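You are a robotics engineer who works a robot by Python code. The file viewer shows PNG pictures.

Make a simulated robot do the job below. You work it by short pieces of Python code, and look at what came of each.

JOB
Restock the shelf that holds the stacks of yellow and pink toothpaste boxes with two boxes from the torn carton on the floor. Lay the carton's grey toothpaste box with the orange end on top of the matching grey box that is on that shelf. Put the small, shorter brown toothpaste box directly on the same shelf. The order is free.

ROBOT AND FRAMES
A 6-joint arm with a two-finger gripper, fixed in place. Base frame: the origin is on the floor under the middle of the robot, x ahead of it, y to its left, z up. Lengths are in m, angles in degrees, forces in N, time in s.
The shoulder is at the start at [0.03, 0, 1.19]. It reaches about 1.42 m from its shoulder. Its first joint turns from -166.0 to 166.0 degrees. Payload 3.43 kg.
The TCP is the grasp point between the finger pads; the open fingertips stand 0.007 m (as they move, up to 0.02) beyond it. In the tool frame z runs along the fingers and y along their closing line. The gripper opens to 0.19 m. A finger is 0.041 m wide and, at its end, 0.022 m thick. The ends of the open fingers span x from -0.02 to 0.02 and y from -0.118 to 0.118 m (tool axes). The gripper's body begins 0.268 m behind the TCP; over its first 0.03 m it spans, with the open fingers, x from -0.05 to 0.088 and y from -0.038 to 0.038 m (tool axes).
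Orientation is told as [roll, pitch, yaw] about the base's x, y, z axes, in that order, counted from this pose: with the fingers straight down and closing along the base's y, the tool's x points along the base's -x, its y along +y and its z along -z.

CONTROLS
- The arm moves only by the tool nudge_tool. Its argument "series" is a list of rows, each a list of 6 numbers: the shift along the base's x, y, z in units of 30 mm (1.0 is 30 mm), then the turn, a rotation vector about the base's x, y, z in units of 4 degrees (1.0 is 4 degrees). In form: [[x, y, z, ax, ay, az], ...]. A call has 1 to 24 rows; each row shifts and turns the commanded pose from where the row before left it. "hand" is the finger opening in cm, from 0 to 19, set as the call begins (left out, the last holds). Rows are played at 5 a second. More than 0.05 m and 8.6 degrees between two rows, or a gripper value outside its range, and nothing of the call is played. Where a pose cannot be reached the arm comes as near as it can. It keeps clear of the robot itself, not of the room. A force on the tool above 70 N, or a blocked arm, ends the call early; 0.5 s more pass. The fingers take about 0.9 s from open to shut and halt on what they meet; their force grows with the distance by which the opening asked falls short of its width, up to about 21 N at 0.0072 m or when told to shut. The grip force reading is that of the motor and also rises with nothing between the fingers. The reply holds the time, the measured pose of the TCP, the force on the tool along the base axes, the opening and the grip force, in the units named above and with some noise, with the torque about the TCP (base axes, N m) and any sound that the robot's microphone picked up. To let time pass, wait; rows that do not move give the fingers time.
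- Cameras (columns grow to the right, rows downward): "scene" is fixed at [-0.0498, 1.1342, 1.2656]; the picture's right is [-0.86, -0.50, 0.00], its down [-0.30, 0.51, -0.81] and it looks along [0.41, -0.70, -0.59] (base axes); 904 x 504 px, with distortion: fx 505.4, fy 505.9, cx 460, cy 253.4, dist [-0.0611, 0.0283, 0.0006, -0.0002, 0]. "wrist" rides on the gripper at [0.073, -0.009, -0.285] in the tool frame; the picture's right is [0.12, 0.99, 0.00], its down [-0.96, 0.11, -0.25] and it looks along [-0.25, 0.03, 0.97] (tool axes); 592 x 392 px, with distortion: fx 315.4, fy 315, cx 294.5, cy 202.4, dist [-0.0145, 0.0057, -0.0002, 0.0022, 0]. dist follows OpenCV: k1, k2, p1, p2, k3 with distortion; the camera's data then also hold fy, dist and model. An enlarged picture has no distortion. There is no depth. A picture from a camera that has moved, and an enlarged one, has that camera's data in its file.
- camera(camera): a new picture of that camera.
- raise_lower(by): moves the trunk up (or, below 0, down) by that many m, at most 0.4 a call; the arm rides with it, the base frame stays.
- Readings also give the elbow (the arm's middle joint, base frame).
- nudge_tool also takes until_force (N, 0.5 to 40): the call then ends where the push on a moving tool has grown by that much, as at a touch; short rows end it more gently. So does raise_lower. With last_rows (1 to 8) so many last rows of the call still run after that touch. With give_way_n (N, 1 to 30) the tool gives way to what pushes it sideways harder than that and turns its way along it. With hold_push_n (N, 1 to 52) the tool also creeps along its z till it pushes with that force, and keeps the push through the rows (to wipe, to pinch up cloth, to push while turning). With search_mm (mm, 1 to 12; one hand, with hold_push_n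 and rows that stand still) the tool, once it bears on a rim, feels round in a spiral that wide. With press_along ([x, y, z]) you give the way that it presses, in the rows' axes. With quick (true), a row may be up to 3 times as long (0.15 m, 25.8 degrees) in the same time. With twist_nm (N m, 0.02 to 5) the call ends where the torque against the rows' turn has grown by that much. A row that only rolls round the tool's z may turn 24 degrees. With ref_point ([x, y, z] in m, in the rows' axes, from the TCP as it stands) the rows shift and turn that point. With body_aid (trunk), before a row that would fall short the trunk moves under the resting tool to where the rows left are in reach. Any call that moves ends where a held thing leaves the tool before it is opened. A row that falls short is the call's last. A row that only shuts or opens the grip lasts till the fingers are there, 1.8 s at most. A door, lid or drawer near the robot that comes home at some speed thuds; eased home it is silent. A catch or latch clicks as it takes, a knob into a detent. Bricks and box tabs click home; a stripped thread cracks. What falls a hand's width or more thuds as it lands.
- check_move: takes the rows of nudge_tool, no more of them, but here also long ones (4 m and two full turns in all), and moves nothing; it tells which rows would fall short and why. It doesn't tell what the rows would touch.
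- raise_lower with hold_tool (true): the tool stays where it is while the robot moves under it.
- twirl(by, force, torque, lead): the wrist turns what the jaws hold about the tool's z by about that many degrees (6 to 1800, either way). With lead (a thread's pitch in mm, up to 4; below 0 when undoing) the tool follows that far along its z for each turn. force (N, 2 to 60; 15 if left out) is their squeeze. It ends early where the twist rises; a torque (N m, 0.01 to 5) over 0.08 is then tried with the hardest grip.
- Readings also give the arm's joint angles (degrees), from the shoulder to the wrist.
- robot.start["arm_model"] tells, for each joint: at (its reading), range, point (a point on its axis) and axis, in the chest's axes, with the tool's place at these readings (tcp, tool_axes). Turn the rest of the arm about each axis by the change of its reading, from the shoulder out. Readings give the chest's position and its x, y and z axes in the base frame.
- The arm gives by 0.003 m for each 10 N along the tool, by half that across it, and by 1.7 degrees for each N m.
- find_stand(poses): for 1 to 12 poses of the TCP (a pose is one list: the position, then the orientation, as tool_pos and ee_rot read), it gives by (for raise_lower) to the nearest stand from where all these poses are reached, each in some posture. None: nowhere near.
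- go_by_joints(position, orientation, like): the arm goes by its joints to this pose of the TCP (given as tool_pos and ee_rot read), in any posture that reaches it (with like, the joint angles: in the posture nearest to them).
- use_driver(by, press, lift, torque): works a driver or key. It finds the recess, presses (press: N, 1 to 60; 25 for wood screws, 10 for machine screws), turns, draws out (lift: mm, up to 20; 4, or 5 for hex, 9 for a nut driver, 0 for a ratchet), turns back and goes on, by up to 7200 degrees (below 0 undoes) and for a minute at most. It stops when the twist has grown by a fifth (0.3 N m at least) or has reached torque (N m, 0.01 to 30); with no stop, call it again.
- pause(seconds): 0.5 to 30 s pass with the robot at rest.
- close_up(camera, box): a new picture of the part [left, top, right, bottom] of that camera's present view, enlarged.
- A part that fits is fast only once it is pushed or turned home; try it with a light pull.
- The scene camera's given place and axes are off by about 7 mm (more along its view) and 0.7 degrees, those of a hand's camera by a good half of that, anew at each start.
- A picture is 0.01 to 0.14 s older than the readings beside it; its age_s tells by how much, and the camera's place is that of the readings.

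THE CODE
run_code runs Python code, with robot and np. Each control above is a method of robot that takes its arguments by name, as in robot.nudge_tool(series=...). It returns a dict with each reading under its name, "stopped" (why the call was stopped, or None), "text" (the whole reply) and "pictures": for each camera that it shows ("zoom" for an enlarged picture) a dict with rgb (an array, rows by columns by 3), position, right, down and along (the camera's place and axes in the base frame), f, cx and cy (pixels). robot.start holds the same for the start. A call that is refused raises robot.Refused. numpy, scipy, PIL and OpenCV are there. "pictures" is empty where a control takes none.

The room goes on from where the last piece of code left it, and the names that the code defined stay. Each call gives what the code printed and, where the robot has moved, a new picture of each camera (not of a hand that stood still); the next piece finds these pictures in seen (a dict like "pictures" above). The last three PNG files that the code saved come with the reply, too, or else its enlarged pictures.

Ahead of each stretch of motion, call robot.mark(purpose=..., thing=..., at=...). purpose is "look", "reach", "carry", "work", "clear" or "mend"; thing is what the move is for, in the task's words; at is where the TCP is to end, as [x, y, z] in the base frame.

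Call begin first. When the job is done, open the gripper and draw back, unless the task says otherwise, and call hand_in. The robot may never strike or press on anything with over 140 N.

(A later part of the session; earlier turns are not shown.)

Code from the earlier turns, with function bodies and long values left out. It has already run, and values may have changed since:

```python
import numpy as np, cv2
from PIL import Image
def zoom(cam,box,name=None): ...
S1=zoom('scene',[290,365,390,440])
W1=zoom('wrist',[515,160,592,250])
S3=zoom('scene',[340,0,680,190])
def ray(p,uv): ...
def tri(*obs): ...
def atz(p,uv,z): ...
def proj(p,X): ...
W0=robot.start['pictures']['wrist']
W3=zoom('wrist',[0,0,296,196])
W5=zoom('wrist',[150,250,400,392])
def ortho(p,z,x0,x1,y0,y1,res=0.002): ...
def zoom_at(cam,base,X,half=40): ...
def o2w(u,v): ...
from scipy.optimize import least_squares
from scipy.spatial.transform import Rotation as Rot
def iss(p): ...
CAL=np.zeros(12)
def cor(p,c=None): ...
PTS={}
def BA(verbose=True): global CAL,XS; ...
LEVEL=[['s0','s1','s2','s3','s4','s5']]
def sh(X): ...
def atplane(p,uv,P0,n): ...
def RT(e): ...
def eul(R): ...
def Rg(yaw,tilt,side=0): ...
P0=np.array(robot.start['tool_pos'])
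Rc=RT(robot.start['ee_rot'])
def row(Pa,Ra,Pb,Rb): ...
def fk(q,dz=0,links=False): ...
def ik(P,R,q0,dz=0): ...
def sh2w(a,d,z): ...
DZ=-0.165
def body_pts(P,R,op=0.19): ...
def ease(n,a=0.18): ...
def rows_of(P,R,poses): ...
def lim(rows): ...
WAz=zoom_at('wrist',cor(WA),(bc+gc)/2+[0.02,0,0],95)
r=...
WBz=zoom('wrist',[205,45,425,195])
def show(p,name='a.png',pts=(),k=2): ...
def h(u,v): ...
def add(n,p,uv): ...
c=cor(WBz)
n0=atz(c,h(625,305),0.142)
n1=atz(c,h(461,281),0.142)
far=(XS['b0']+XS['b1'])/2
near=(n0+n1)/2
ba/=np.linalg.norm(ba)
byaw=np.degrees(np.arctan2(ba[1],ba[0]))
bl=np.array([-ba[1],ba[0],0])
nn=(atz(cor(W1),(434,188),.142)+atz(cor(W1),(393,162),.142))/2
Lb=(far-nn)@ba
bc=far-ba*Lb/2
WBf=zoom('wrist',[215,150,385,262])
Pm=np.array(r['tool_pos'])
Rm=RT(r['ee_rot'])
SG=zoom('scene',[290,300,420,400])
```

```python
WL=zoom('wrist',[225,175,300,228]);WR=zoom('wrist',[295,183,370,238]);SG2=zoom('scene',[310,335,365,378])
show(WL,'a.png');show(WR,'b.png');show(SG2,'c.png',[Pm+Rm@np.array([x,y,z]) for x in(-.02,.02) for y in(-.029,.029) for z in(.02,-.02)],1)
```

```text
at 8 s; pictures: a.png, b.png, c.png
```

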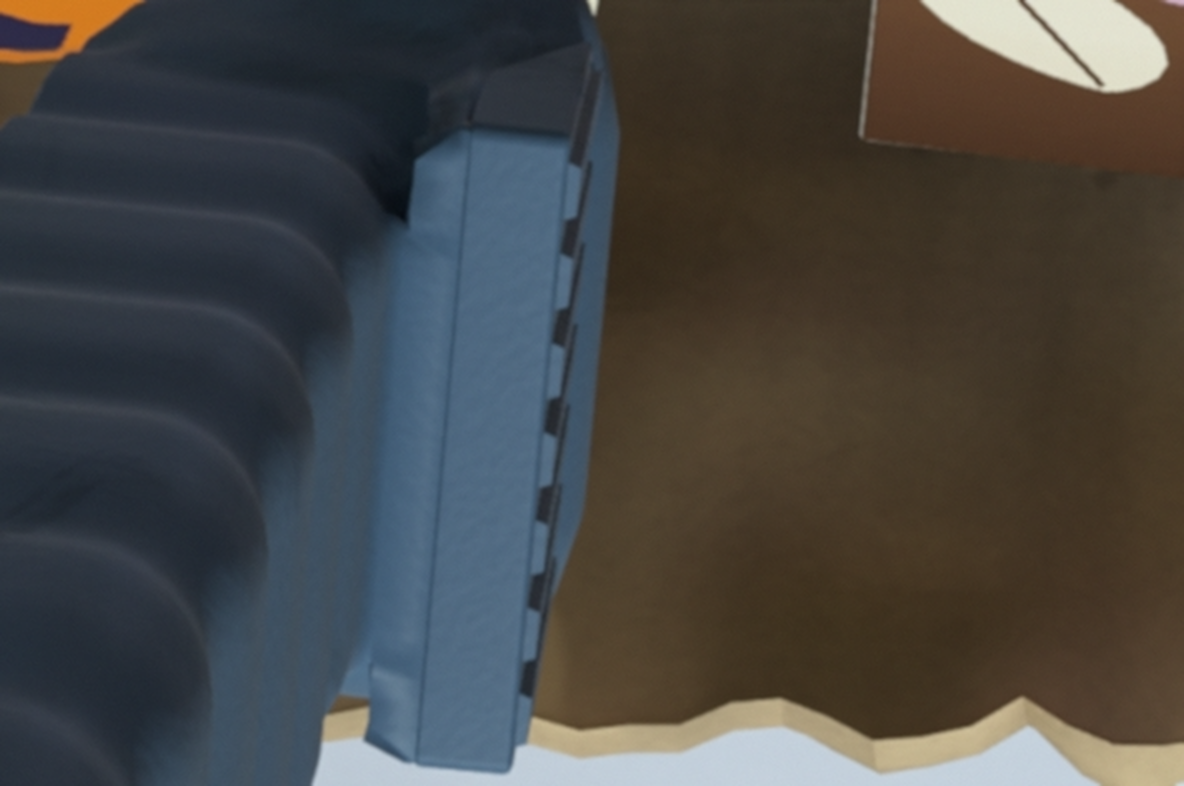

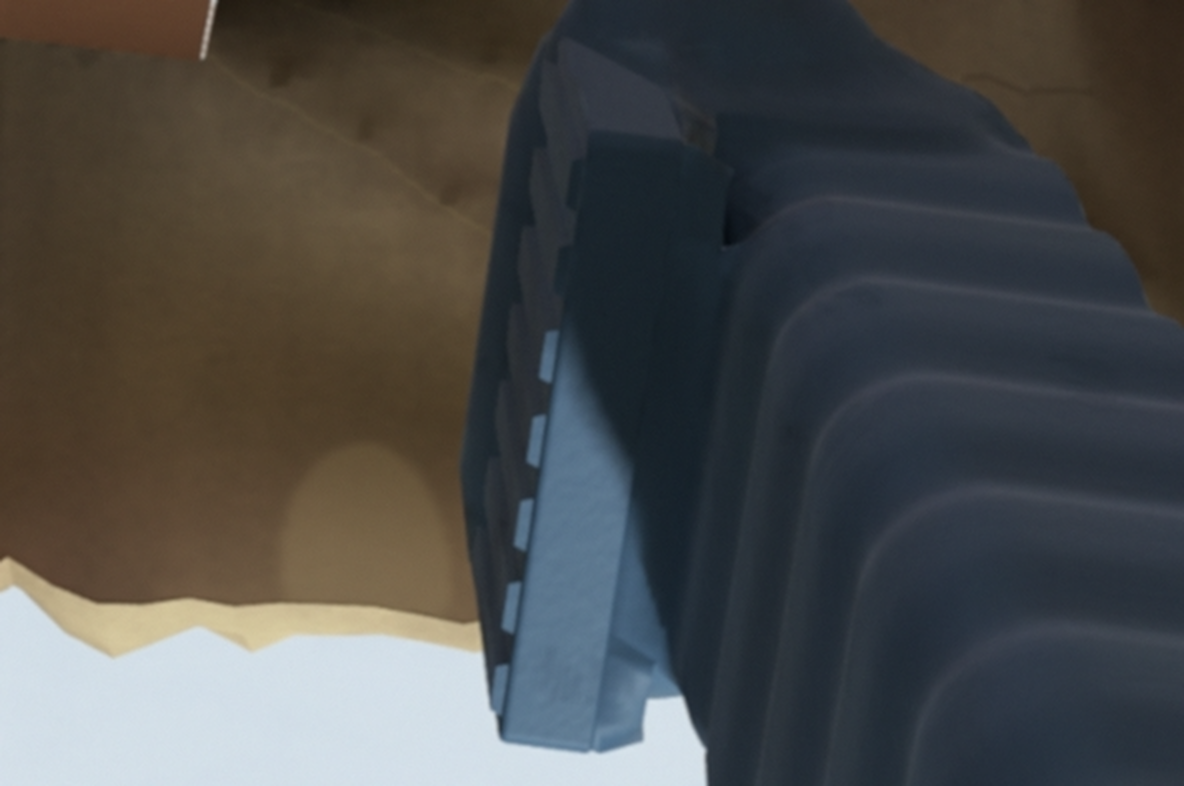

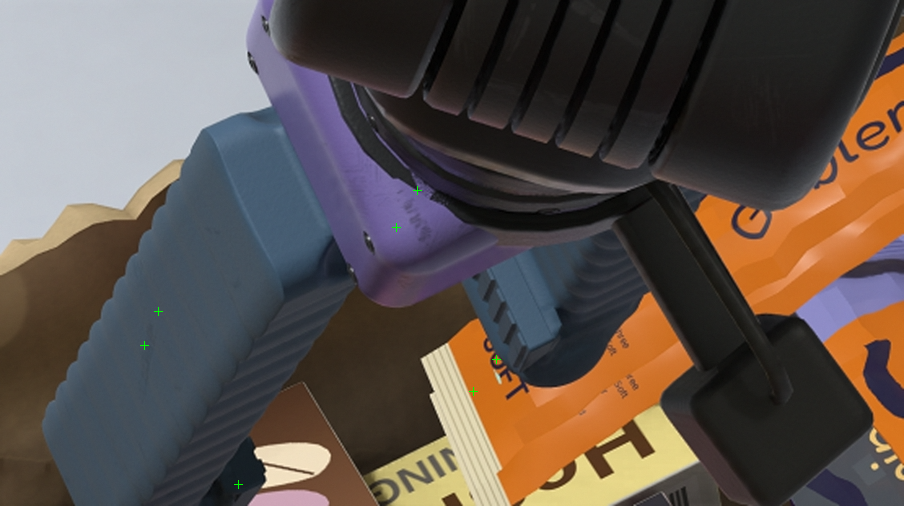

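```python
PADO=[(WL,h(568,137),1,-1,0),(WL,h(509,771),-1,-1,0),(WL,h(470,127),1,-1,1),(WL,h(417,762),-1,-1,1),
      (WR,h(587,130),1,1,0),(WR,h(502,741),-1,1,0),(WR,h(680,140),1,1,1),(WR,h(594,751),-1,1,1),
      (SG2,(530,350),1,-1,0),(SG2,(558,337),1,-1,1)]
PADP,PADR=Pm.copy(),Rm.copy()
print('cam in tool',Rm.T@(WL['position']-Pm),Rc.T@(W0['position']-P0), Rm.T@WL['along'],Rc.T@W0['along'])
PTS['pad']=(PTS['pad'][0],[(0,0.5976,0.0015),(1,-0.1795-0.091,0.005)])
def BA(verbose=True,only=None):
    global CAL,XS
    names=list(PTS)
    X0=np.concatenate([tri(*[(cor(p),uv) for p,uv in PTS[n][0]])[0] for n in names])
    sig=np.array([.009]*3+[.005,.005,.009]+[.005]*3+[.003,.003,.005])
    def res(v):
        c=v[:12];a,yi,yo,z=v[12:16];X=dict(zip(names,v[16:].reshape(-1,3)));r=list(c/sig);cache={}
        r+=[(yi-0.030)/0.002,(z+0.02)/0.008]
        for p,uv,sx,sy,o in PADO:
            Xp=PADP+PADR@np.array([sx*a,sy*(yo if o else yi),z])
            r+=list((proj(cor(p,c),Xp)-uv)/(p['f']*0.0007/np.linalg.norm(Xp-p['position'])))
        for n in names:
            for p,uv in PTS[n][0]:
                if id(p) not in cache: cache[id(p)]=cor(p,c)
                s=np.hypot(1.0,p['f']*0.001)
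                r+=list((proj(cache[id(p)],X[n])-uv)/s)
            for ax,val,s in PTS[n][1]: r.append((X[n][ax]-val)/s)
        for grp in LEVEL:
            zs=np.array([X[n][2] for n in grp]);r+=list((zs-zs.mean())/0.001)
        return np.array(r)
    s=least_squares(res,np.concatenate([CAL,[.018,.03,.035,-.02],X0]))
    CAL=s.x[:12];XS=dict(zip(names,s.x[16:].reshape(-1,3)))
    sd=np.sqrt(np.diag(np.linalg.inv(s.jac.T@s.jac)))
    print('cost',s.cost,'n',len(s.fun)-len(s.x),'pad',s.x[12:16]);print('scene',np.degrees(CAL[:3]),CAL[3:6],'wrist',np.degrees(CAL[6:9]),CAL[9:])
    for i,n in enumerate(names):
        if only is None or n[0] in only: print(n,XS[n],sd[16+3*i:19+3*i],[np.round(proj(cor(p),XS[n])-uv,1).tolist() for p,uv in PTS[n][0]])
BA(only='gbsptyv')
c=cor(WBz);zt=(XS['b0'][2]+XS['b1'][2])/2
n0=atz(c,h(625,305),zt);n1=atz(c,h(461,281),zt)
far=(XS['b0']+XS['b1'])/2;near=(n0+n1)/2;ba=far-near;ba[2]=0;ba/=np.linalg.norm(ba);byaw=np.degrees(np.arctan2(ba[1],ba[0]));bl=np.array([-ba[1],ba[0],0])
bc=far-ba*Lb/2;print(bc,byaw)
```

```text
cam in tool [ 0.075  -0.0099 -0.2855] [ 0.0741 -0.0087 -0.2835] [-0.246   0.03    0.9688] [-0.2455  0.0307  0.9689]
cost 13.820748783382381 n 102 pad [ 0.0194  0.0306  0.0364 -0.0202]
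scene [-0.645  -0.575  -0.4643] [-0.0064  0.0024 -0.0018] wrist [ 0.3248 -0.2322  0.1453] [0.0023 0.0025 0.0029]
g0 [0.6841 0.6867 0.1466] [0.0015 0.0007 0.0015] [[-0.7, 1.5], [0.6, 1.4], [-0.3, -0.1], [-0.4, -0.3]]
g1 [0.6446 0.7053 0.1469] [0.0015 0.0007 0.0015] [[1.0, 0.8], [0.1, -0.5], [-0.2, -0.0], [0.4, 0.4]]
g2 [0.609  0.5315 0.1481] [0.0014 0.0008 0.0014] [[1.6, -0.9], [-0.3, 0.2], [-0.1, 0.7], [0.5, -0.9]]
g3 [0.5706 0.5491 0.1451] [0.0014 0.0008 0.0014] [[2.3, 2.2], [0.1, -0.9], [0.2, 0.6]]
b0 [0.7881 0.5598 0.1423] [0.0015 0.0008 0.0014] [[-0.7, 1.1], [-0.3, 0.0], [-0.3, 1.0], [0.2, -1.0]]
b1 [0.7719 0.5258 0.1429] [0.0015 0.0008 0.0014] [[1.6, -2.1], [-0.3, 0.4], [0.3, 0.5], [0.2, -1.0]]
s0 [ 0.7087 -0.5378  0.4993] [0.0017 0.0022 0.0027] [[0.3, -1.0], [0.0, 0.0]]
s1 [ 0.6751 -0.5658  0.4994] [0.0016 0.0023 0.0027] [[0.4, 0.0], [0.0, 0.0]]
s2 [ 0.5991 -0.4058  0.4993] [0.0013 0.0015 0.0026] [[1.9, -0.7], [0.1, 0.2]]
s3 [ 0.5657 -0.4326  0.4994] [0.0013 0.0016 0.0026] [[-0.1, 0.4], [-0.0, -0.0]]
s4 [ 0.6298 -0.4428  0.4994] [0.0014 0.0017 0.0026] [[1.7, 0.3], [0.0, 0.2]]
s5 [ 0.5965 -0.4702  0.4995] [0.0013 0.0018 0.0026] [[0.5, 1.1], [-0.0, 0.1]]
s6 [ 0.5997 -0.4063  0.4641] [0.0014 0.0017 0.0032] [[-2.3, -0.1], [-0.1, -0.2]]
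pad [ 0.5979 -0.2654  0.7734] [0.001  0.001  0.0024] [[-3.8, -0.6], [-0.2, -0.5]]
p0 [0.7255 0.6638 0.1107] [0.0016 0.0007 0.0015] [[0.7, 0.0], [0.0, 0.1], [2.6, -1.3], [-0.4, -0.2]]
p1 [0.7653 0.6461 0.1115] [0.0016 0.0008 0.0015] [[0.2, 0.2], [0.0, -0.5], [-0.1, -1.3], [-0.3, 0.0]]
p2 [0.6557 0.5055 0.1088] [0.0026 0.0021 0.0046] [[0.2, 0.1], [0.1, 0.0], [2.2, -0.1]]
y0 [0.801  0.6138 0.1118] [0.0016 0.0008 0.0015] [[0.2, 0.5], [0.1, -0.9], [0.9, -1.1], [-0.3, 0.4]]
t0 [0.7234 0.5195 0.1146] [0.0032 0.0019 0.0046] [[0.2, 0.2], [-0.4, -0.2], [-0.5, 0.9]]
v0 [0.715  0.6471 0.111 ] [0.0024 0.0008 0.0034] [[-0.4, 0.7], [0.1, -0.7], [-1.3, 1.4]]
v1 [0.6046 0.5071 0.1112] [0.0014 0.0008 0.0015] [[-0.1, -0.0], [0.3, 0.3], [-0.0, -0.7]]
t1 [0.7663 0.4953 0.1233] [0.0057 0.0037 0.0089] [[-0.0, -0.0], [-0.1, -0.0]]
[0.7126 0.5731 0.1426] -24.216245868795795
at 8 s; pictures: none, as the robot has not moved
```

```python
from scipy.spatial.transform import Slerp
def cur(r): return np.array(r['tool_pos']),RT(r['ee_rot'])
def bez(ctrl,ss):
    ctrl=np.array(ctrl,float);t=np.linspace(0,1,400)[:,None,None];c=np.broadcast_to(ctrl,(400,)+ctrl.shape)
    while c.shape[1]>1: c=c[:,:-1]*(1-t)+c[:,1:]*t
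    c=c[:,0];L=np.r_[0,np.cumsum(np.linalg.norm(np.diff(c,axis=0),axis=1))]
    return np.array([np.interp(np.array(ss)*L[-1],L,c[:,i]) for i in range(3)]).T
def slerp(Ra,Rb_,s): return Slerp([0,1],Rot.from_matrix([Ra,Rb_]))(np.clip(s,0,1)).as_matrix()
def path(ctrl,Ra,Rb_,n):
    ss=ease(n);return [(p,slerp(Ra,Rb_,s)) for p,s in zip(bez(ctrl,ss),ss)]
def brief(r): print({k:r[k] for k in ['stopped','time_s','tool_pos','ee_rot','wrist_force','moment','opening','grip_force','joint angles']})
Rb=Rg(byaw,35);Pg=bc-0.005*ba;Pg[2]=0.1425
CP,CR=cur(r)
robot.mark(purpose='reach',thing='small brown toothpaste box',at=[float(x) for x in Pg])
P1=Pg+[0,0,0.015]
ps=path([CP,P1+[0,0,0.06],P1],CR,Rb,8)
rw=rows_of(CP,CR,ps);print(robot.check_move(series=rw+[[0,0,-.5,0,0,0]])['text'])
r=robot.nudge_tool(series=rw);brief(r);print(P1)
if r['stopped'] is None:
    CP,CR=cur(r)
    r=robot.nudge_tool(series=rows_of(CP,Rb,path([CP,Pg],Rb,Rb,3)),until_force=3);brief(r);print(Pg)
show(zoom('wrist',[185,90,405,250]),'a.png')
show(zoom('scene',[290,355,390,430]),'b.png',k=1)
```

```text
every row is in reach
{'stopped': None, 'time_s': 10.2, 'tool_pos': [0.7059, 0.5742, 0.1577], 'ee_rot': [0.0, -34.9, -24.5], 'wrist_force': [-0.2, 0.4, -0.2], 'moment': [0.0, -0.01, -0.02], 'opening': 0.0578, 'grip_force': 0.0, 'joint angles': [-55.7, 105.6, 0.0, 40.4, 123.8, -42.7, -54.2]}
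[0.7081 0.5752 0.1575]
{'stopped': None, 'time_s': 11.3, 'tool_pos': [0.7103, 0.5757, 0.1412], 'ee_rot': [0.0, -34.9, -24.5], 'wrist_force': [-0.1, 0.2, 0.6], 'moment': [0.03, -0.02, 0.03], 'opening': 0.0578, 'grip_force': 0.1, 'joint angles': [-55.5, 108.6, 0.0, 34.9, 125.9, -44.0, -57.3]}
[0.7081 0.5752 0.1425]
at 11 s; pictures: scene, wrist, a.png, b.png
```

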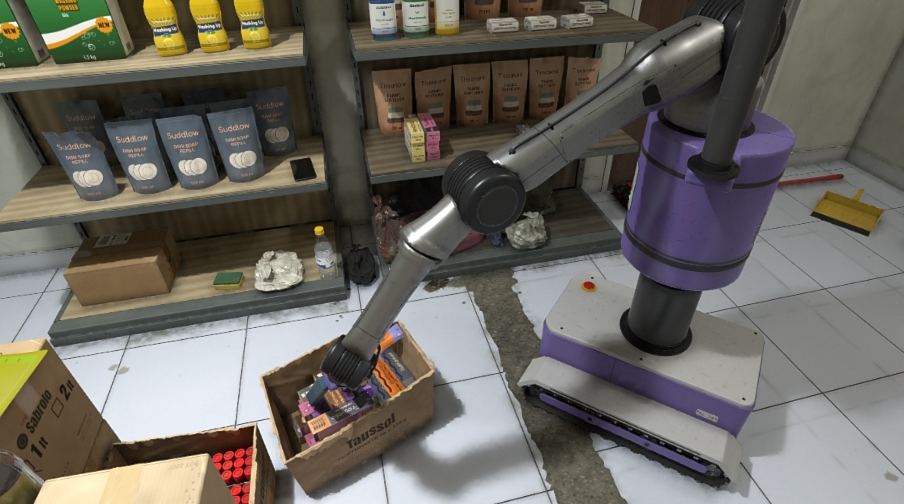

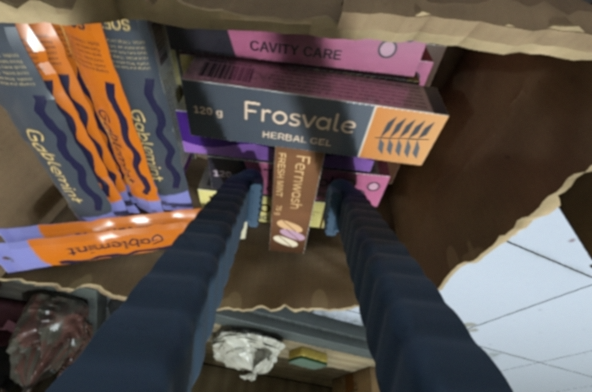

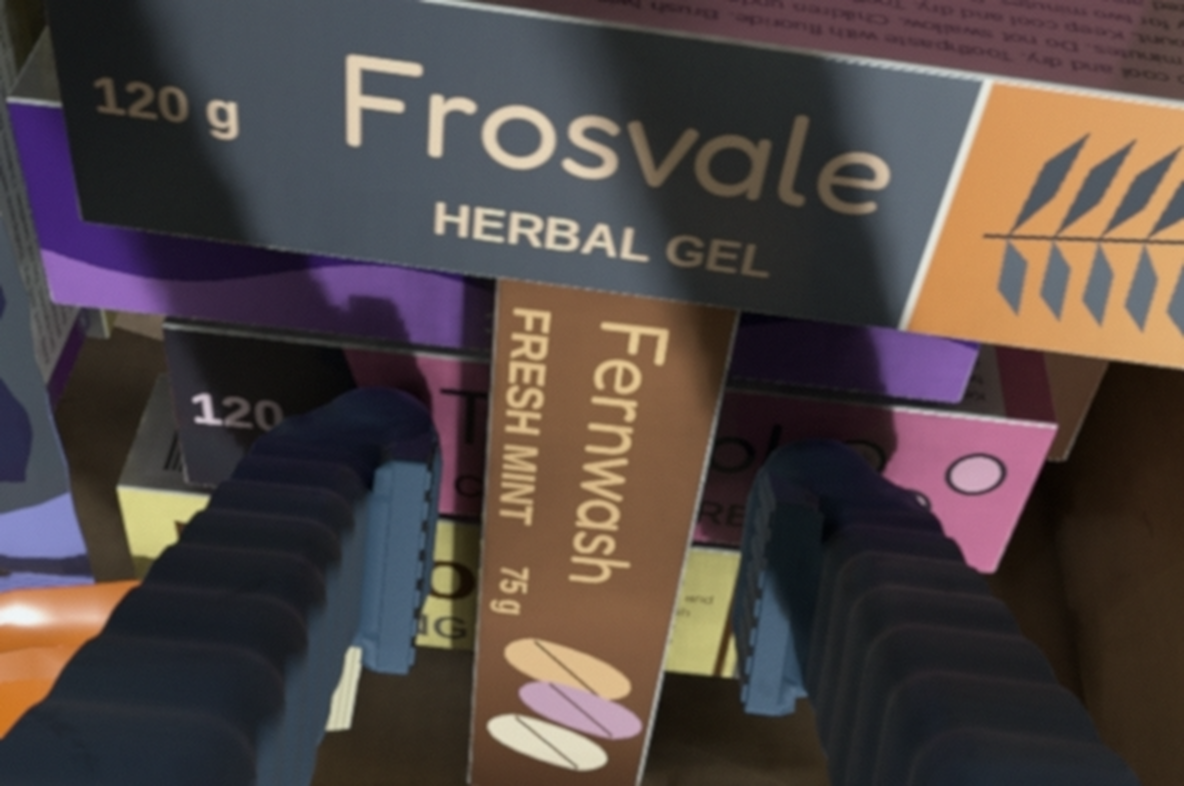

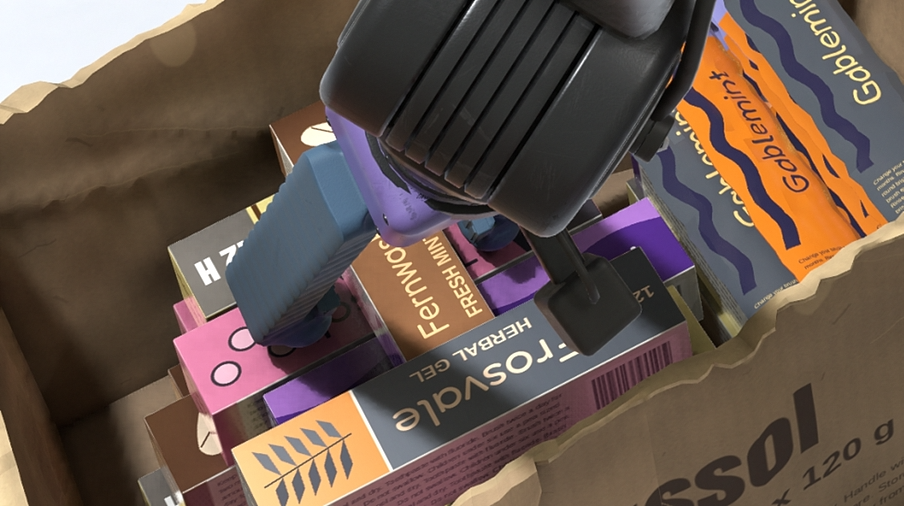

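```python
WC=seen['wrist']
WCz=zoom('wrist',[165,50,465,250]);WCr=zoom('wrist',[190,220,380,346])
r=robot.nudge_tool(series=[[0,0,0,0,0,0]],hand=3.0);brief(r)
PbG,RbG=cur(r)
WD=zoom('wrist',[185,120,405,270])
show(WCr,'a.png');show(WCz,'b.png',[XS[n] for n in ['g0','g1','g2','g3','b0','b1']]);show(WD,'c.png')
```

```text
{'stopped': None, 'time_s': 11.8, 'tool_pos': [0.7105, 0.5758, 0.1408], 'ee_rot': [0.0, -34.8, -24.7], 'wrist_force': [-0.3, -0.6, 0.0], 'moment': [0.03, -0.02, 0.0], 'opening': 0.0375, 'grip_force': 13.8, 'joint angles': [-55.5, 108.7, 0.0, 34.7, 126.0, -44.1, -57.5]}
at 12 s; pictures: scene, wrist, a.png, b.png, c.png
```

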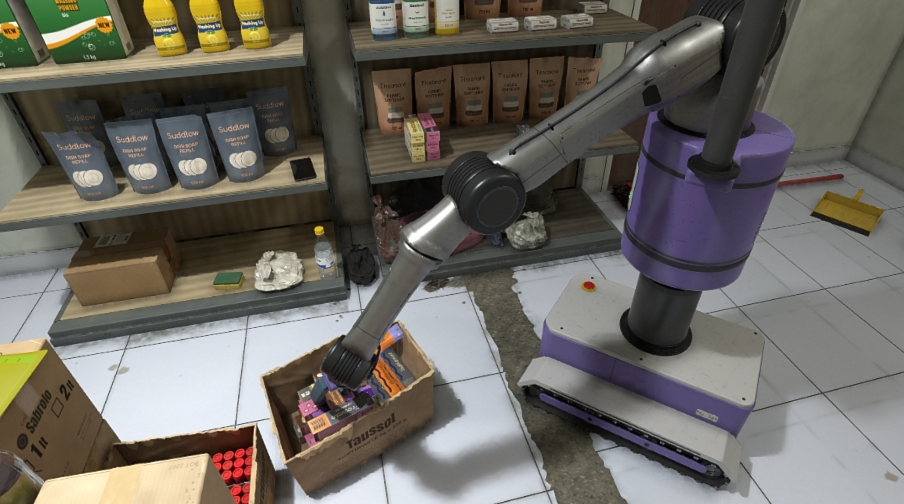

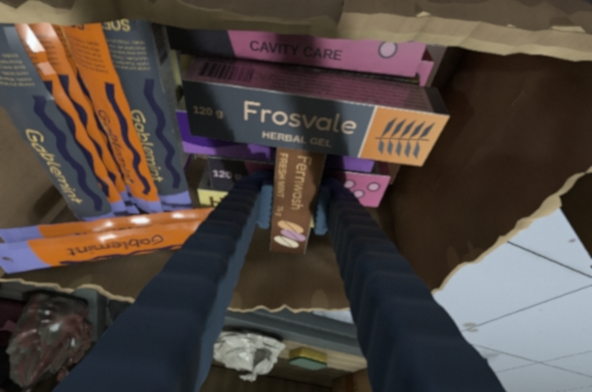

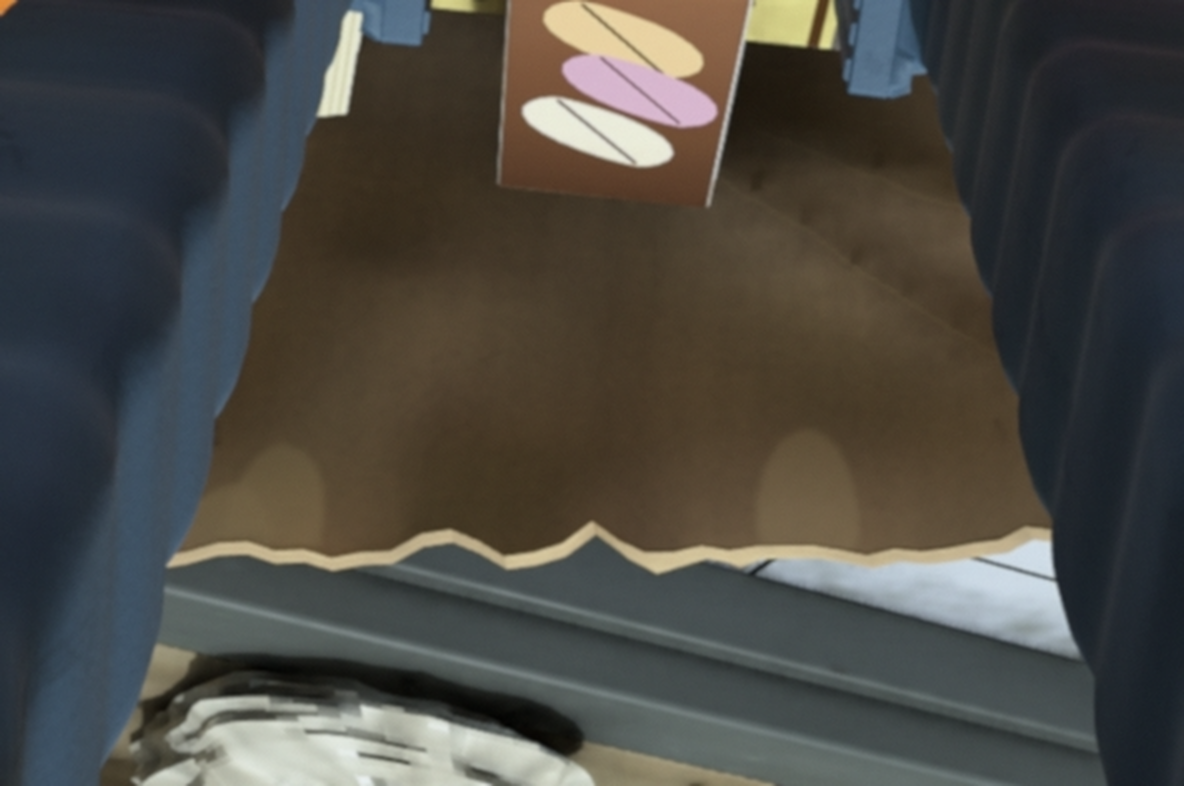

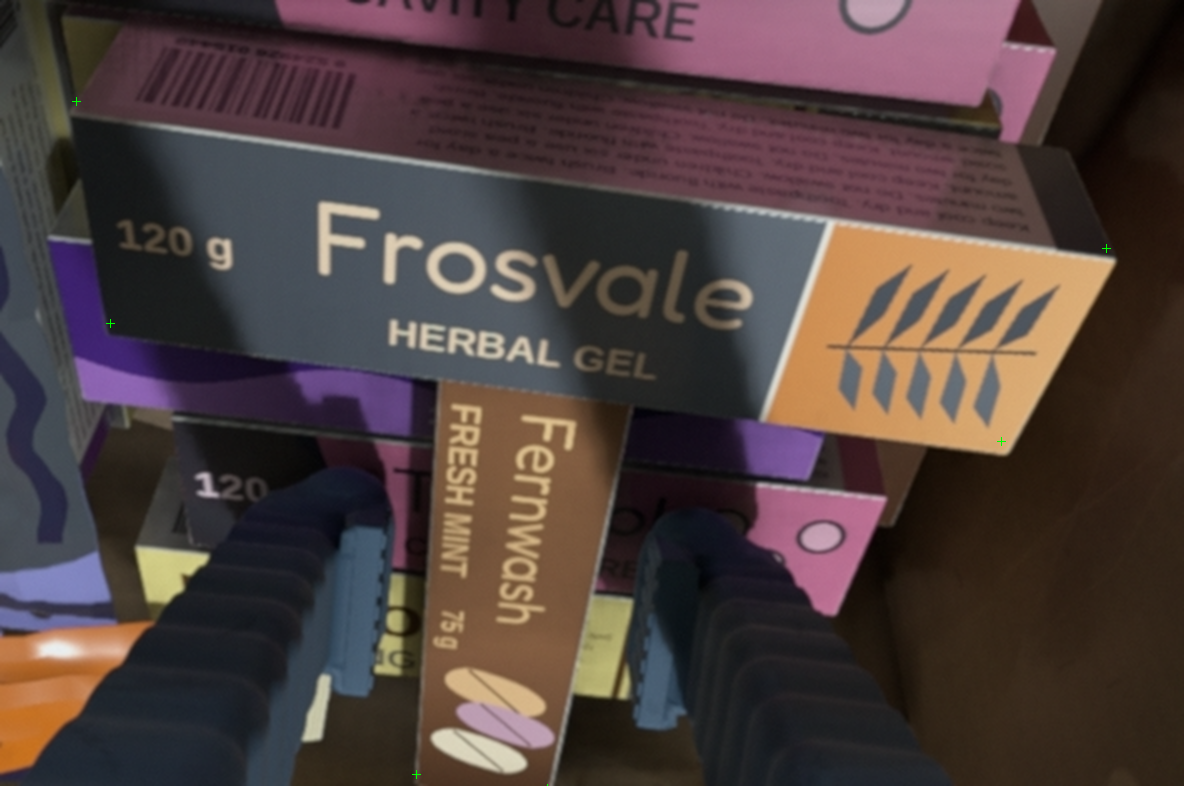

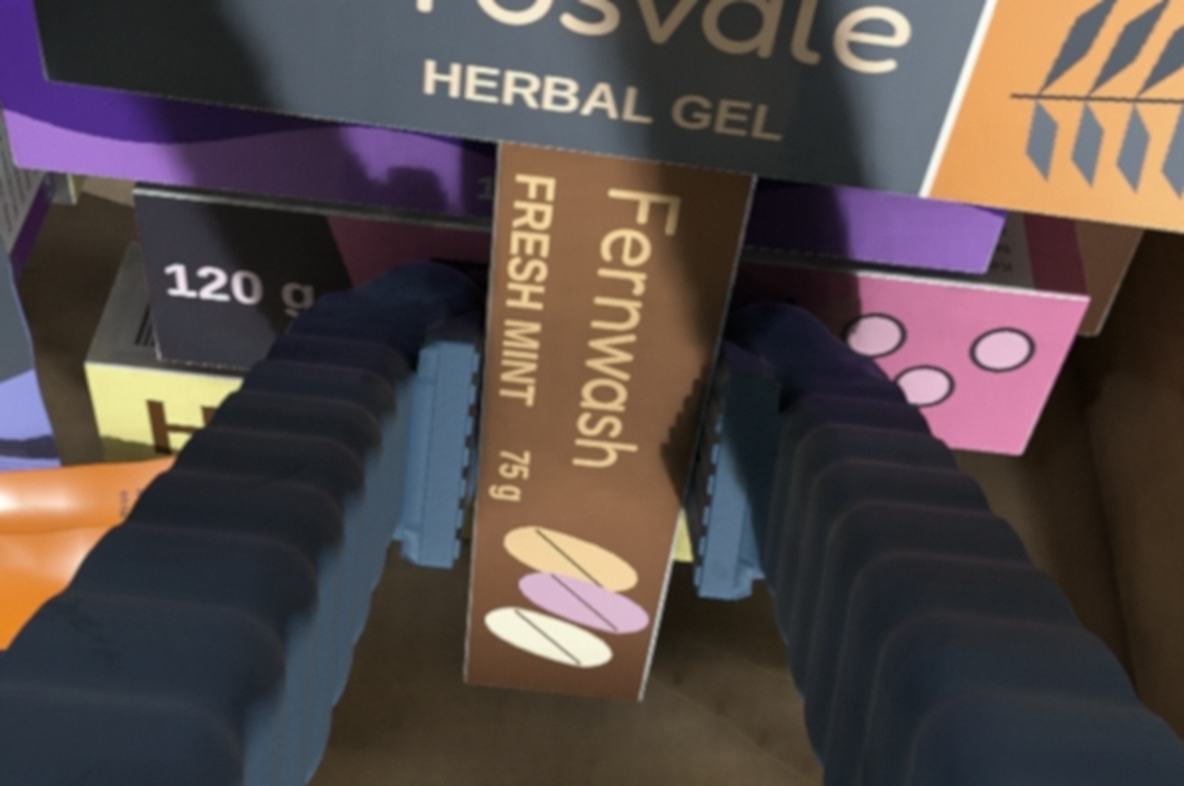

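```python
X,e=tri((cor(WBf),h(535,505)),(cor(WCr),h(592,522)));print('far rim',X,e,(X-bc)@ba,(X-bc)@bl)
cS3=cor(S3);zs=0.464
FLc=atz(cS3,(86,472),zs);FRc=atz(cS3,(785,386),zs);ex=(FLc-FRc);ex/=np.linalg.norm(ex);ein=np.array([ex[1],-ex[0],0]);syaw=np.degrees(np.arctan2(ein[1],ein[0]));print(syaw,FRc)
print([sh(atz(cor(p),uv,zs)) for p,uv in [(W3,(115,0)),(W3,(452,392)),(W5,(497,268))]], sh(XS['s2']),sh(atz(cS3,(266,426),zs)))
CP,CR=cur(r)
Rbp=Rot.from_euler('z',syaw-1-eul(CR)[2],degrees=True).as_matrix()@CR
hb=CP[2]-0.1113
Pbp=sh2w(0.60,0.112,zs+hb);Pb1=sh2w(0.60,-0.03,0.555)
PL=CP+[0,0,0.045]+0.002*ba
lift=[(CP+(PL-CP)*s,CR) for s in (0.15,0.5,1)]
n=21;t=(np.arange(n)+.5)/n;v=np.minimum(1,np.minimum(0.6+t*3,(1-t)/0.18+0.1));ss=np.cumsum(v)/v.sum()
pp=bez([PL,PL+[0,0,0.2],PL+[-0.02,-0.02,0.36],Pb1-0.2*ein+[0,0,0.02],Pb1],ss)
ps=lift+[(p,slerp(CR,Rbp,(s-0.12)/0.8)) for p,s in zip(pp,ss)]
rw=rows_of(CP,CR,ps);print(lim(rw))
q=np.array(r['joint angles'])
for p,R in ps:
    q,c=ik(p,R,q,DZ);print(p,sh(p)[:2],q.round(0))
print(robot.check_move(series=rw)['text'])
```

```text
far rim [0.7984 0.5388 0.198 ] [0.0005090388165780526, 0.0005090388165778973] 0.09234902207361258 0.0038886552585402348
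-44.08350309790106 [ 0.2769 -0.6925  0.464 ]
[array([ 0.1499, -0.0028,  0.464 ]), array([0.5554, 0.0043, 0.464 ]), array([0.9745, 0.0112, 0.464 ])] [0.4301 0.032  0.4993] [0.7456 0.0672 0.464 ]
(np.float64(0.0545), np.float64(1.35))
[0.7108 0.5757 0.1476] [ 1.2128 -0.5706] [-55. 108.   0.  35. 126. -44. -57.]
[0.7114 0.5754 0.1633] [ 1.213 -0.57 ] [-55. 105.   0.  40. 125. -43. -56.]
[0.7123 0.575  0.1858] [ 1.2134 -0.569 ] [-55. 102.   0.  45. 123. -42. -53.]
[0.712  0.5745 0.2224] [ 1.2128 -0.5689] [-55.  97.   0.  51. 121. -41. -51.]
[0.7105 0.571  0.2665] [ 1.2093 -0.5676] [-55.  92.   0.  59. 119. -40. -48.]
[0.7065 0.5596 0.3172] [ 1.1983 -0.5625] [-55.  86.   0.  67. 117. -39. -45.]
[0.6994 0.536  0.3656] [ 1.1764 -0.5512] [-55.  80.   0.  75. 114. -38. -41.]
[0.6901 0.5013 0.4063] [ 1.145  -0.5337] [-54.  75.   0.  84. 111. -37. -36.]
[0.6798 0.459  0.439 ] [ 1.1075 -0.5117] [-52.  70.   0.  92. 107. -36. -31.]
[0.6695 0.4122 0.4649] [ 1.0667 -0.4866] [-51.  66.   0. 100. 101. -35. -24.]
[0.6595 0.3629 0.4856] [ 1.0243 -0.4594] [-49.  63.   0. 107.  95. -34. -18.]
[0.6502 0.312  0.5025] [ 0.9812 -0.4307] [-46.  61.   0. 113.  88. -34. -11.]
[0.6416 0.26   0.5163] [ 0.9379 -0.4006] [-44.  59.   0. 119.  81. -34.  -4.]
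[0.634  0.2072 0.5276] [ 0.8948 -0.3694] [-40.  57.   0. 124.  74. -35.   2.]
[0.6276 0.154  0.5369] [ 0.852 -0.337] [-36.  56.   0. 129.  67. -36.   8.]
[0.6225 0.1002 0.5444] [ 0.8099 -0.3033] [-31.  55.   0. 133.  60. -38.  12.]
[0.6191 0.0462 0.5504] [ 0.7687 -0.2681] [-26.  54.   0. 137.  54. -40.  15.]
[ 0.6177 -0.008   0.5549] [ 0.7287 -0.2314] [-20.  54.   0. 139.  48. -42.  17.]
[ 0.619  -0.0624  0.558 ] [ 0.6906 -0.1926] [-13.  54.   0. 140.  43. -44.  17.]
[ 0.6241 -0.1166  0.5596] [ 0.6552 -0.1513] [ -7.  54.   0. 140.  39. -45.  15.]
[ 0.6351 -0.1699  0.5596] [ 0.6246 -0.1063] [  0.  53.   0. 139.  35. -44.  12.]
[ 0.6499 -0.2085  0.558 ] [ 0.6071 -0.0688] [  5.  53.   0. 137.  33. -43.   9.]
[ 0.6643 -0.2313  0.5562] [ 0.6008 -0.0426] [  8.  54.   0. 134.  32. -41.   7.]
[ 0.6728 -0.2406  0.555 ] [ 0.6  -0.03] [  9.  54.   0. 133.  32. -40.   6.]
every row is in reach
at 12 s; pictures: scene, wrist
```

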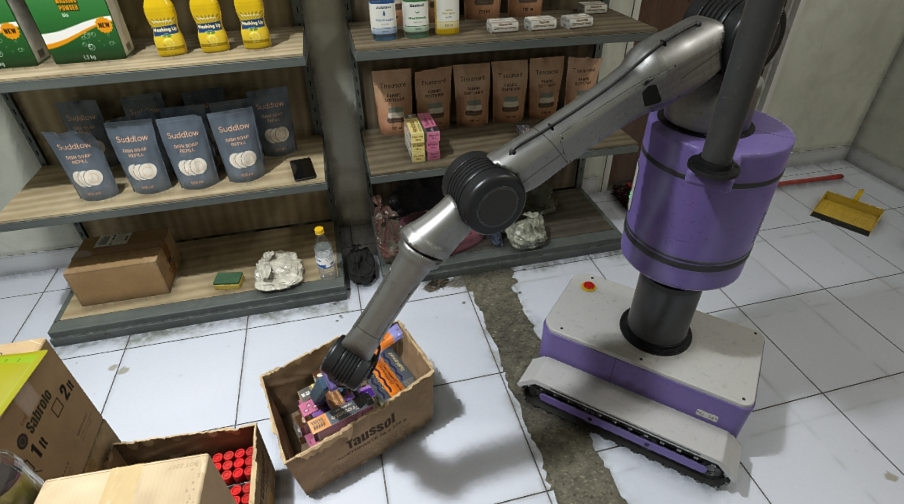

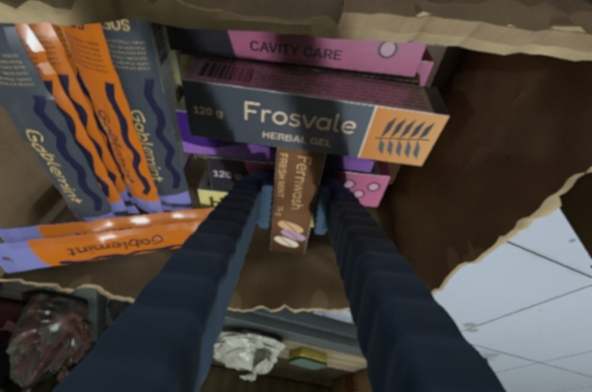

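```python
robot.mark(purpose='carry',thing='small brown toothpaste box',at=[float(x) for x in Pbp])
PL=CP+[0,0,0.125]+0.002*ba
ps=[(CP+[0,0,z]+0.002*ba*min(1,z/0.02),CR) for z in (0.007,0.022,0.048,0.085,0.125)]
r=robot.nudge_tool(series=rows_of(CP,CR,ps));brief(r)
WE=robot.camera(camera='wrist')['pictures']['wrist'];show(WE,'a.png')
if r['stopped'] is None and r['opening']>0.034:
    ss=ease(24,0.14)
    pp=bez([PL,PL+[-0.01,-0.01,0.26],Pb1-0.2*ein+[0,0,0.01],Pb1],ss)
    ps=[(p,slerp(CR,Rbp,s/0.9)) for p,s in zip(pp,ss)]
    rw=rows_of(PL,CR,ps);print(lim(rw))
    r=robot.nudge_tool(series=rw);brief(r);print(Pb1)
```

```text
{'stopped': None, 'time_s': 13.4, 'tool_pos': [0.7081, 0.5758, 0.2661], 'ee_rot': [-0.1, -34.8, -24.7], 'wrist_force': [-0.3, 0.1, 0.1], 'moment': [0.01, -0.01, -0.02], 'opening': 0.0375, 'grip_force': 20.3, 'joint angles': [-55.5, 92.1, 0.0, 58.5, 119.5, -40.3, -48.5]}
(np.float64(0.0444), np.float64(1.06))
{'stopped': None, 'time_s': 18.7, 'tool_pos': [0.6714, -0.24, 0.5567], 'ee_rot': [-0.1, -35.1, -44.9], 'wrist_force': [0.0, 0.0, -1.1], 'moment': [-0.01, -0.03, 0.01], 'opening': 0.0375, 'grip_force': 19.9, 'joint angles': [8.7, 53.4, 0.0, 133.5, 31.3, -40.8, 6.2]}
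[ 0.6728 -0.2406  0.555 ]
at 19 s; pictures: scene, wrist, a.png
```

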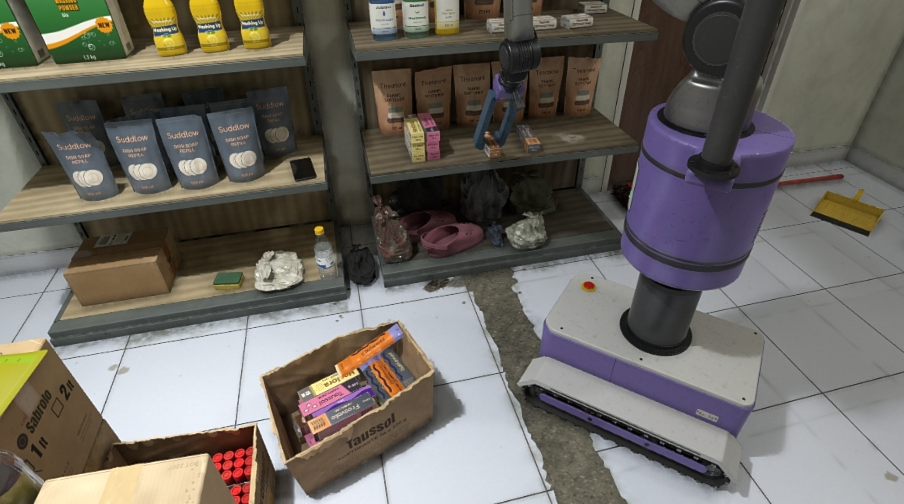

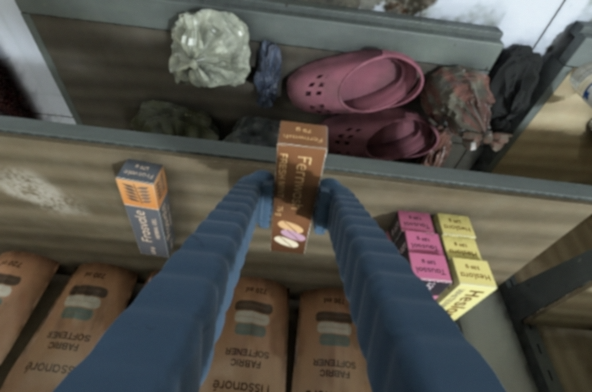

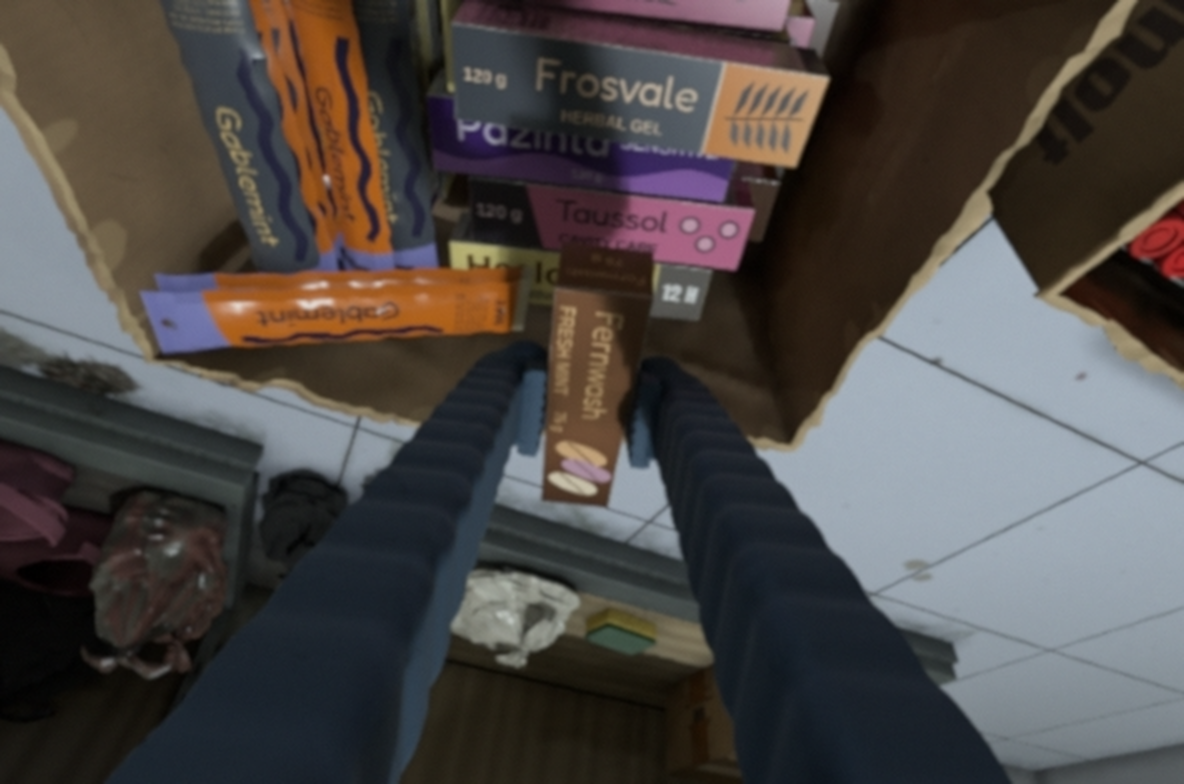

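```python
WG=seen['wrist'];WGz=zoom('wrist',[65,150,235,262]);show(WGz,'a.png',[XS['s%d'%i] for i in range(7)])
SH_=zoom('scene',[400,0,660,170]);Pm,Rm=cur(r);show(SH_,'b.png',[Pm+Rm@np.array([x,y,z]) for x,y in [(-.05,0),(0,.05),(0,-.05)] for z in (-.268,-.345,-.415)]+[sh2w(a,0,z) for a in (0,.3,.6) for z in (.83,.86)],1)
S1b=zoom('scene',[290,365,390,440]);show(S1b,'c.png',[XS['g%d'%i] for i in range(4)],1)
```

```text
at 19 s; pictures: a.png, b.png, c.png
```

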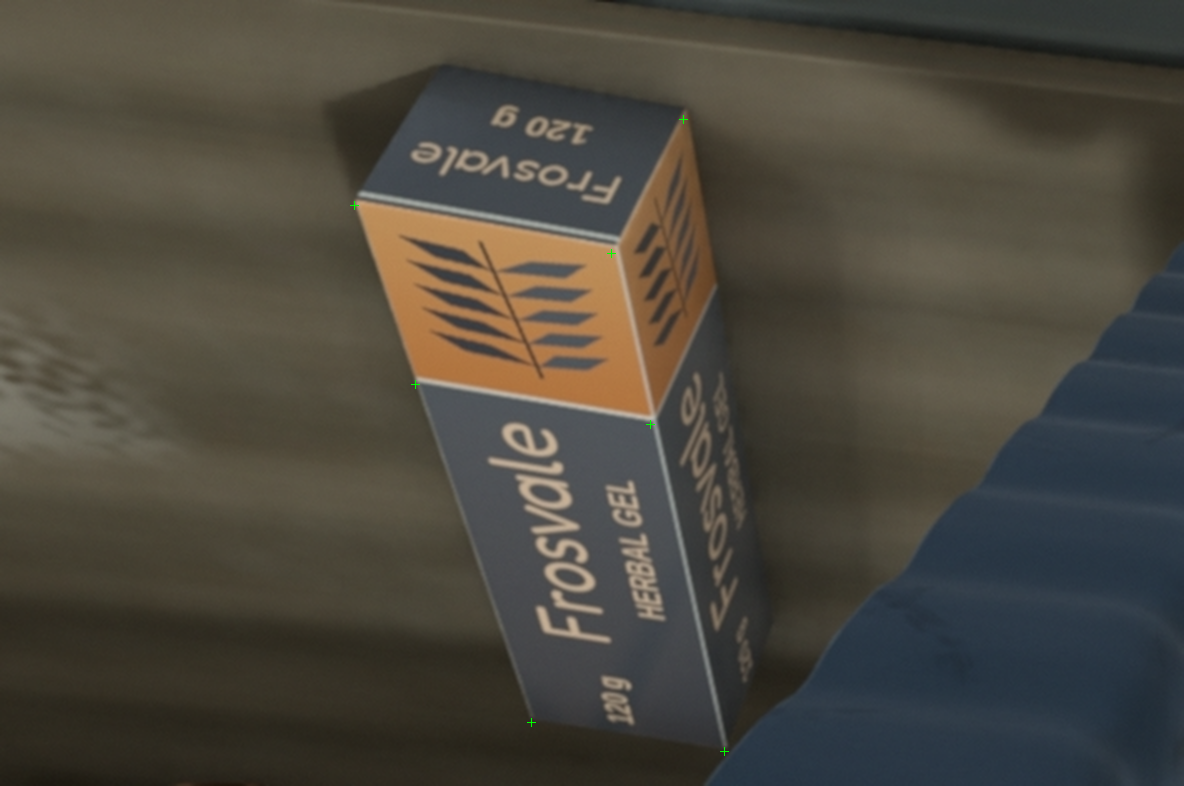

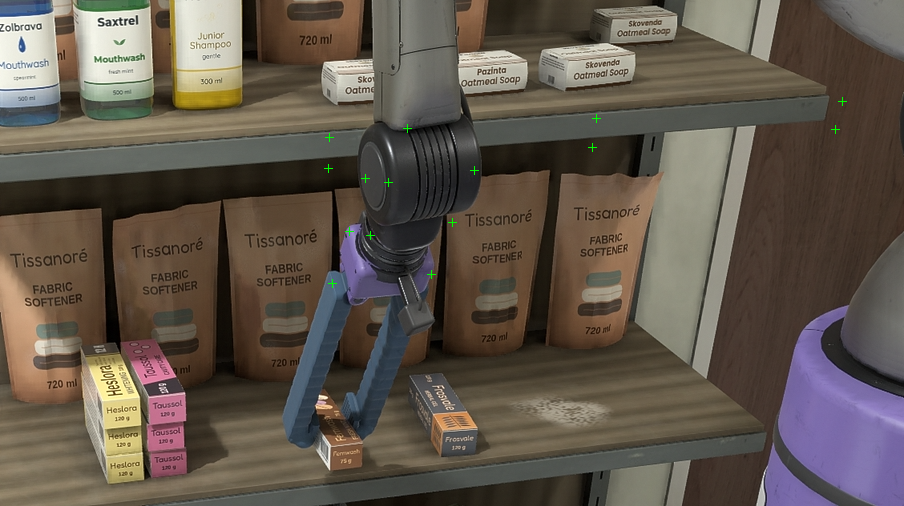

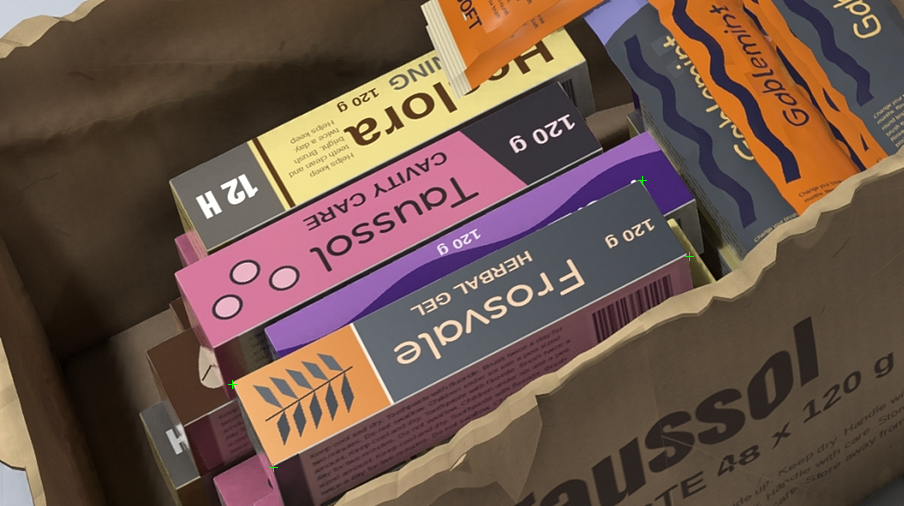

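```python
for n,uv in dict(s0=(726,746),s1=(533,717),s2=(617,244),s3=(357,198),s4=(653,419),s5=(416,380),s6=(685,110)).items(): add(n,WGz,h(*uv))
for n,uv in dict(g0=(1007,455),g1=(1116,260),g2=(108,333),g3=(71,111)).items(): add(n,WCz,h(*uv))
BA(only='gs')
zs=np.mean([XS['s%d'%i][2] for i in range(4)])-0.0363;print(zs)
Pbp=sh2w(0.60,0.112,zs+hb);P2=Pbp+[0,0,0.010]
robot.mark(purpose='carry',thing='small brown toothpaste box',at=[float(x) for x in Pbp])
ps=path([Pb1,P2+[0,0,0.045],P2],Rbp,Rbp,8)
r=robot.nudge_tool(series=rows_of(Pb1,Rbp,ps));brief(r);print(P2)
if r['stopped'] is None:
    r=robot.nudge_tool(series=[[0,0,-0.1,0,0,0]]*2+[[0,0,-0.06,0,0,0]]*6,until_force=2);brief(r);print(Pbp)
show(zoom('scene',[440,100,560,170]),'a.png',k=1)
```

```text
cost 29.621526393990948 n 124 pad [ 0.0192  0.0305  0.0363 -0.0192]
scene [-0.6087 -0.6726 -0.3779] [-0.005   0.0041  0.0017] wrist [ 0.1797 -0.1131  0.1237] [0.0017 0.0016 0.0052]
g0 [0.6844 0.6863 0.1489] [0.0014 0.0006 0.0012] [[-0.2, -1.2], [1.5, 1.3], [0.4, 2.2], [-0.2, -0.4], [-0.6, -1.9]]
g1 [0.6451 0.7048 0.149 ] [0.0014 0.0006 0.0013] [[1.3, -1.8], [0.8, -0.6], [1.1, 1.9], [1.0, -0.1], [-1.1, -1.3]]
g2 [0.6102 0.5317 0.1492] [0.0012 0.0007 0.0011] [[0.9, -2.4], [0.1, 0.8], [-0.4, 2.2], [0.1, -1.5], [0.3, -1.1]]
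g3 [0.5718 0.549  0.1466] [0.0012 0.0007 0.0012] [[2.0, -0.1], [0.6, -0.4], [-0.8, 2.1], [0.6, -1.3]]
s0 [ 0.7095 -0.536   0.498 ] [0.0007 0.0016 0.0012] [[0.5, -1.1], [0.0, 0.2], [-0.0, -0.2]]
s1 [ 0.676  -0.5639  0.4981] [0.0006 0.0017 0.0012] [[0.3, -0.2], [-0.0, 0.4], [-0.2, -0.3]]
s2 [ 0.6002 -0.4045  0.4976] [0.0006 0.0012 0.0012] [[1.7, -0.1], [0.7, 0.6], [-0.6, 0.4]]
s3 [ 0.5667 -0.4313  0.4979] [0.0007 0.0013 0.0012] [[0.1, -0.1], [0.1, 0.1], [-0.1, 0.1]]
s4 [ 0.6308 -0.4415  0.4981] [0.0006 0.0013 0.0012] [[1.8, -0.2], [0.0, 0.5], [-0.2, -0.2]]
s5 [ 0.5975 -0.4687  0.4984] [0.0006 0.0014 0.0012] [[0.8, -0.2], [-0.3, 0.2], [0.2, -0.5]]
s6 [ 0.6006 -0.4052  0.4624] [0.0007 0.0014 0.0017] [[-1.3, 0.4], [-0.1, -0.6], [0.3, 0.2]]
0.4616255480919641
{'stopped': None, 'time_s': 21.8, 'tool_pos': [0.7727, -0.3408, 0.5023], 'ee_rot': [-0.1, -35.1, -44.9], 'wrist_force': [-0.6, 0.1, -0.9], 'moment': [0.04, -0.02, 0.02], 'opening': 0.0375, 'grip_force': 16.6, 'joint angles': [16.7, 60.4, 0.0, 114.8, 31.9, -31.0, -4.3]}
[ 0.7748 -0.3394  0.5011]
{'stopped': "stopped in row 2: the force on the tool changed by as much as was asked; the commanded pose now lies on the row's line, as far along as the tool got", 'time_s': 22.7, 'tool_pos': [0.7729, -0.3421, 0.5041], 'ee_rot': [-0.1, -35.1, -44.9], 'wrist_force': [-0.1, 0.3, -1.8], 'moment': [0.04, -0.02, 0.02], 'opening': 0.0375, 'grip_force': 16.5, 'joint angles': [16.7, 60.4, 0.0, 114.8, 31.9, -31.0, -4.4]}
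[ 0.7748 -0.3394  0.4911]
at 23 s; pictures: scene, wrist, a.png
```

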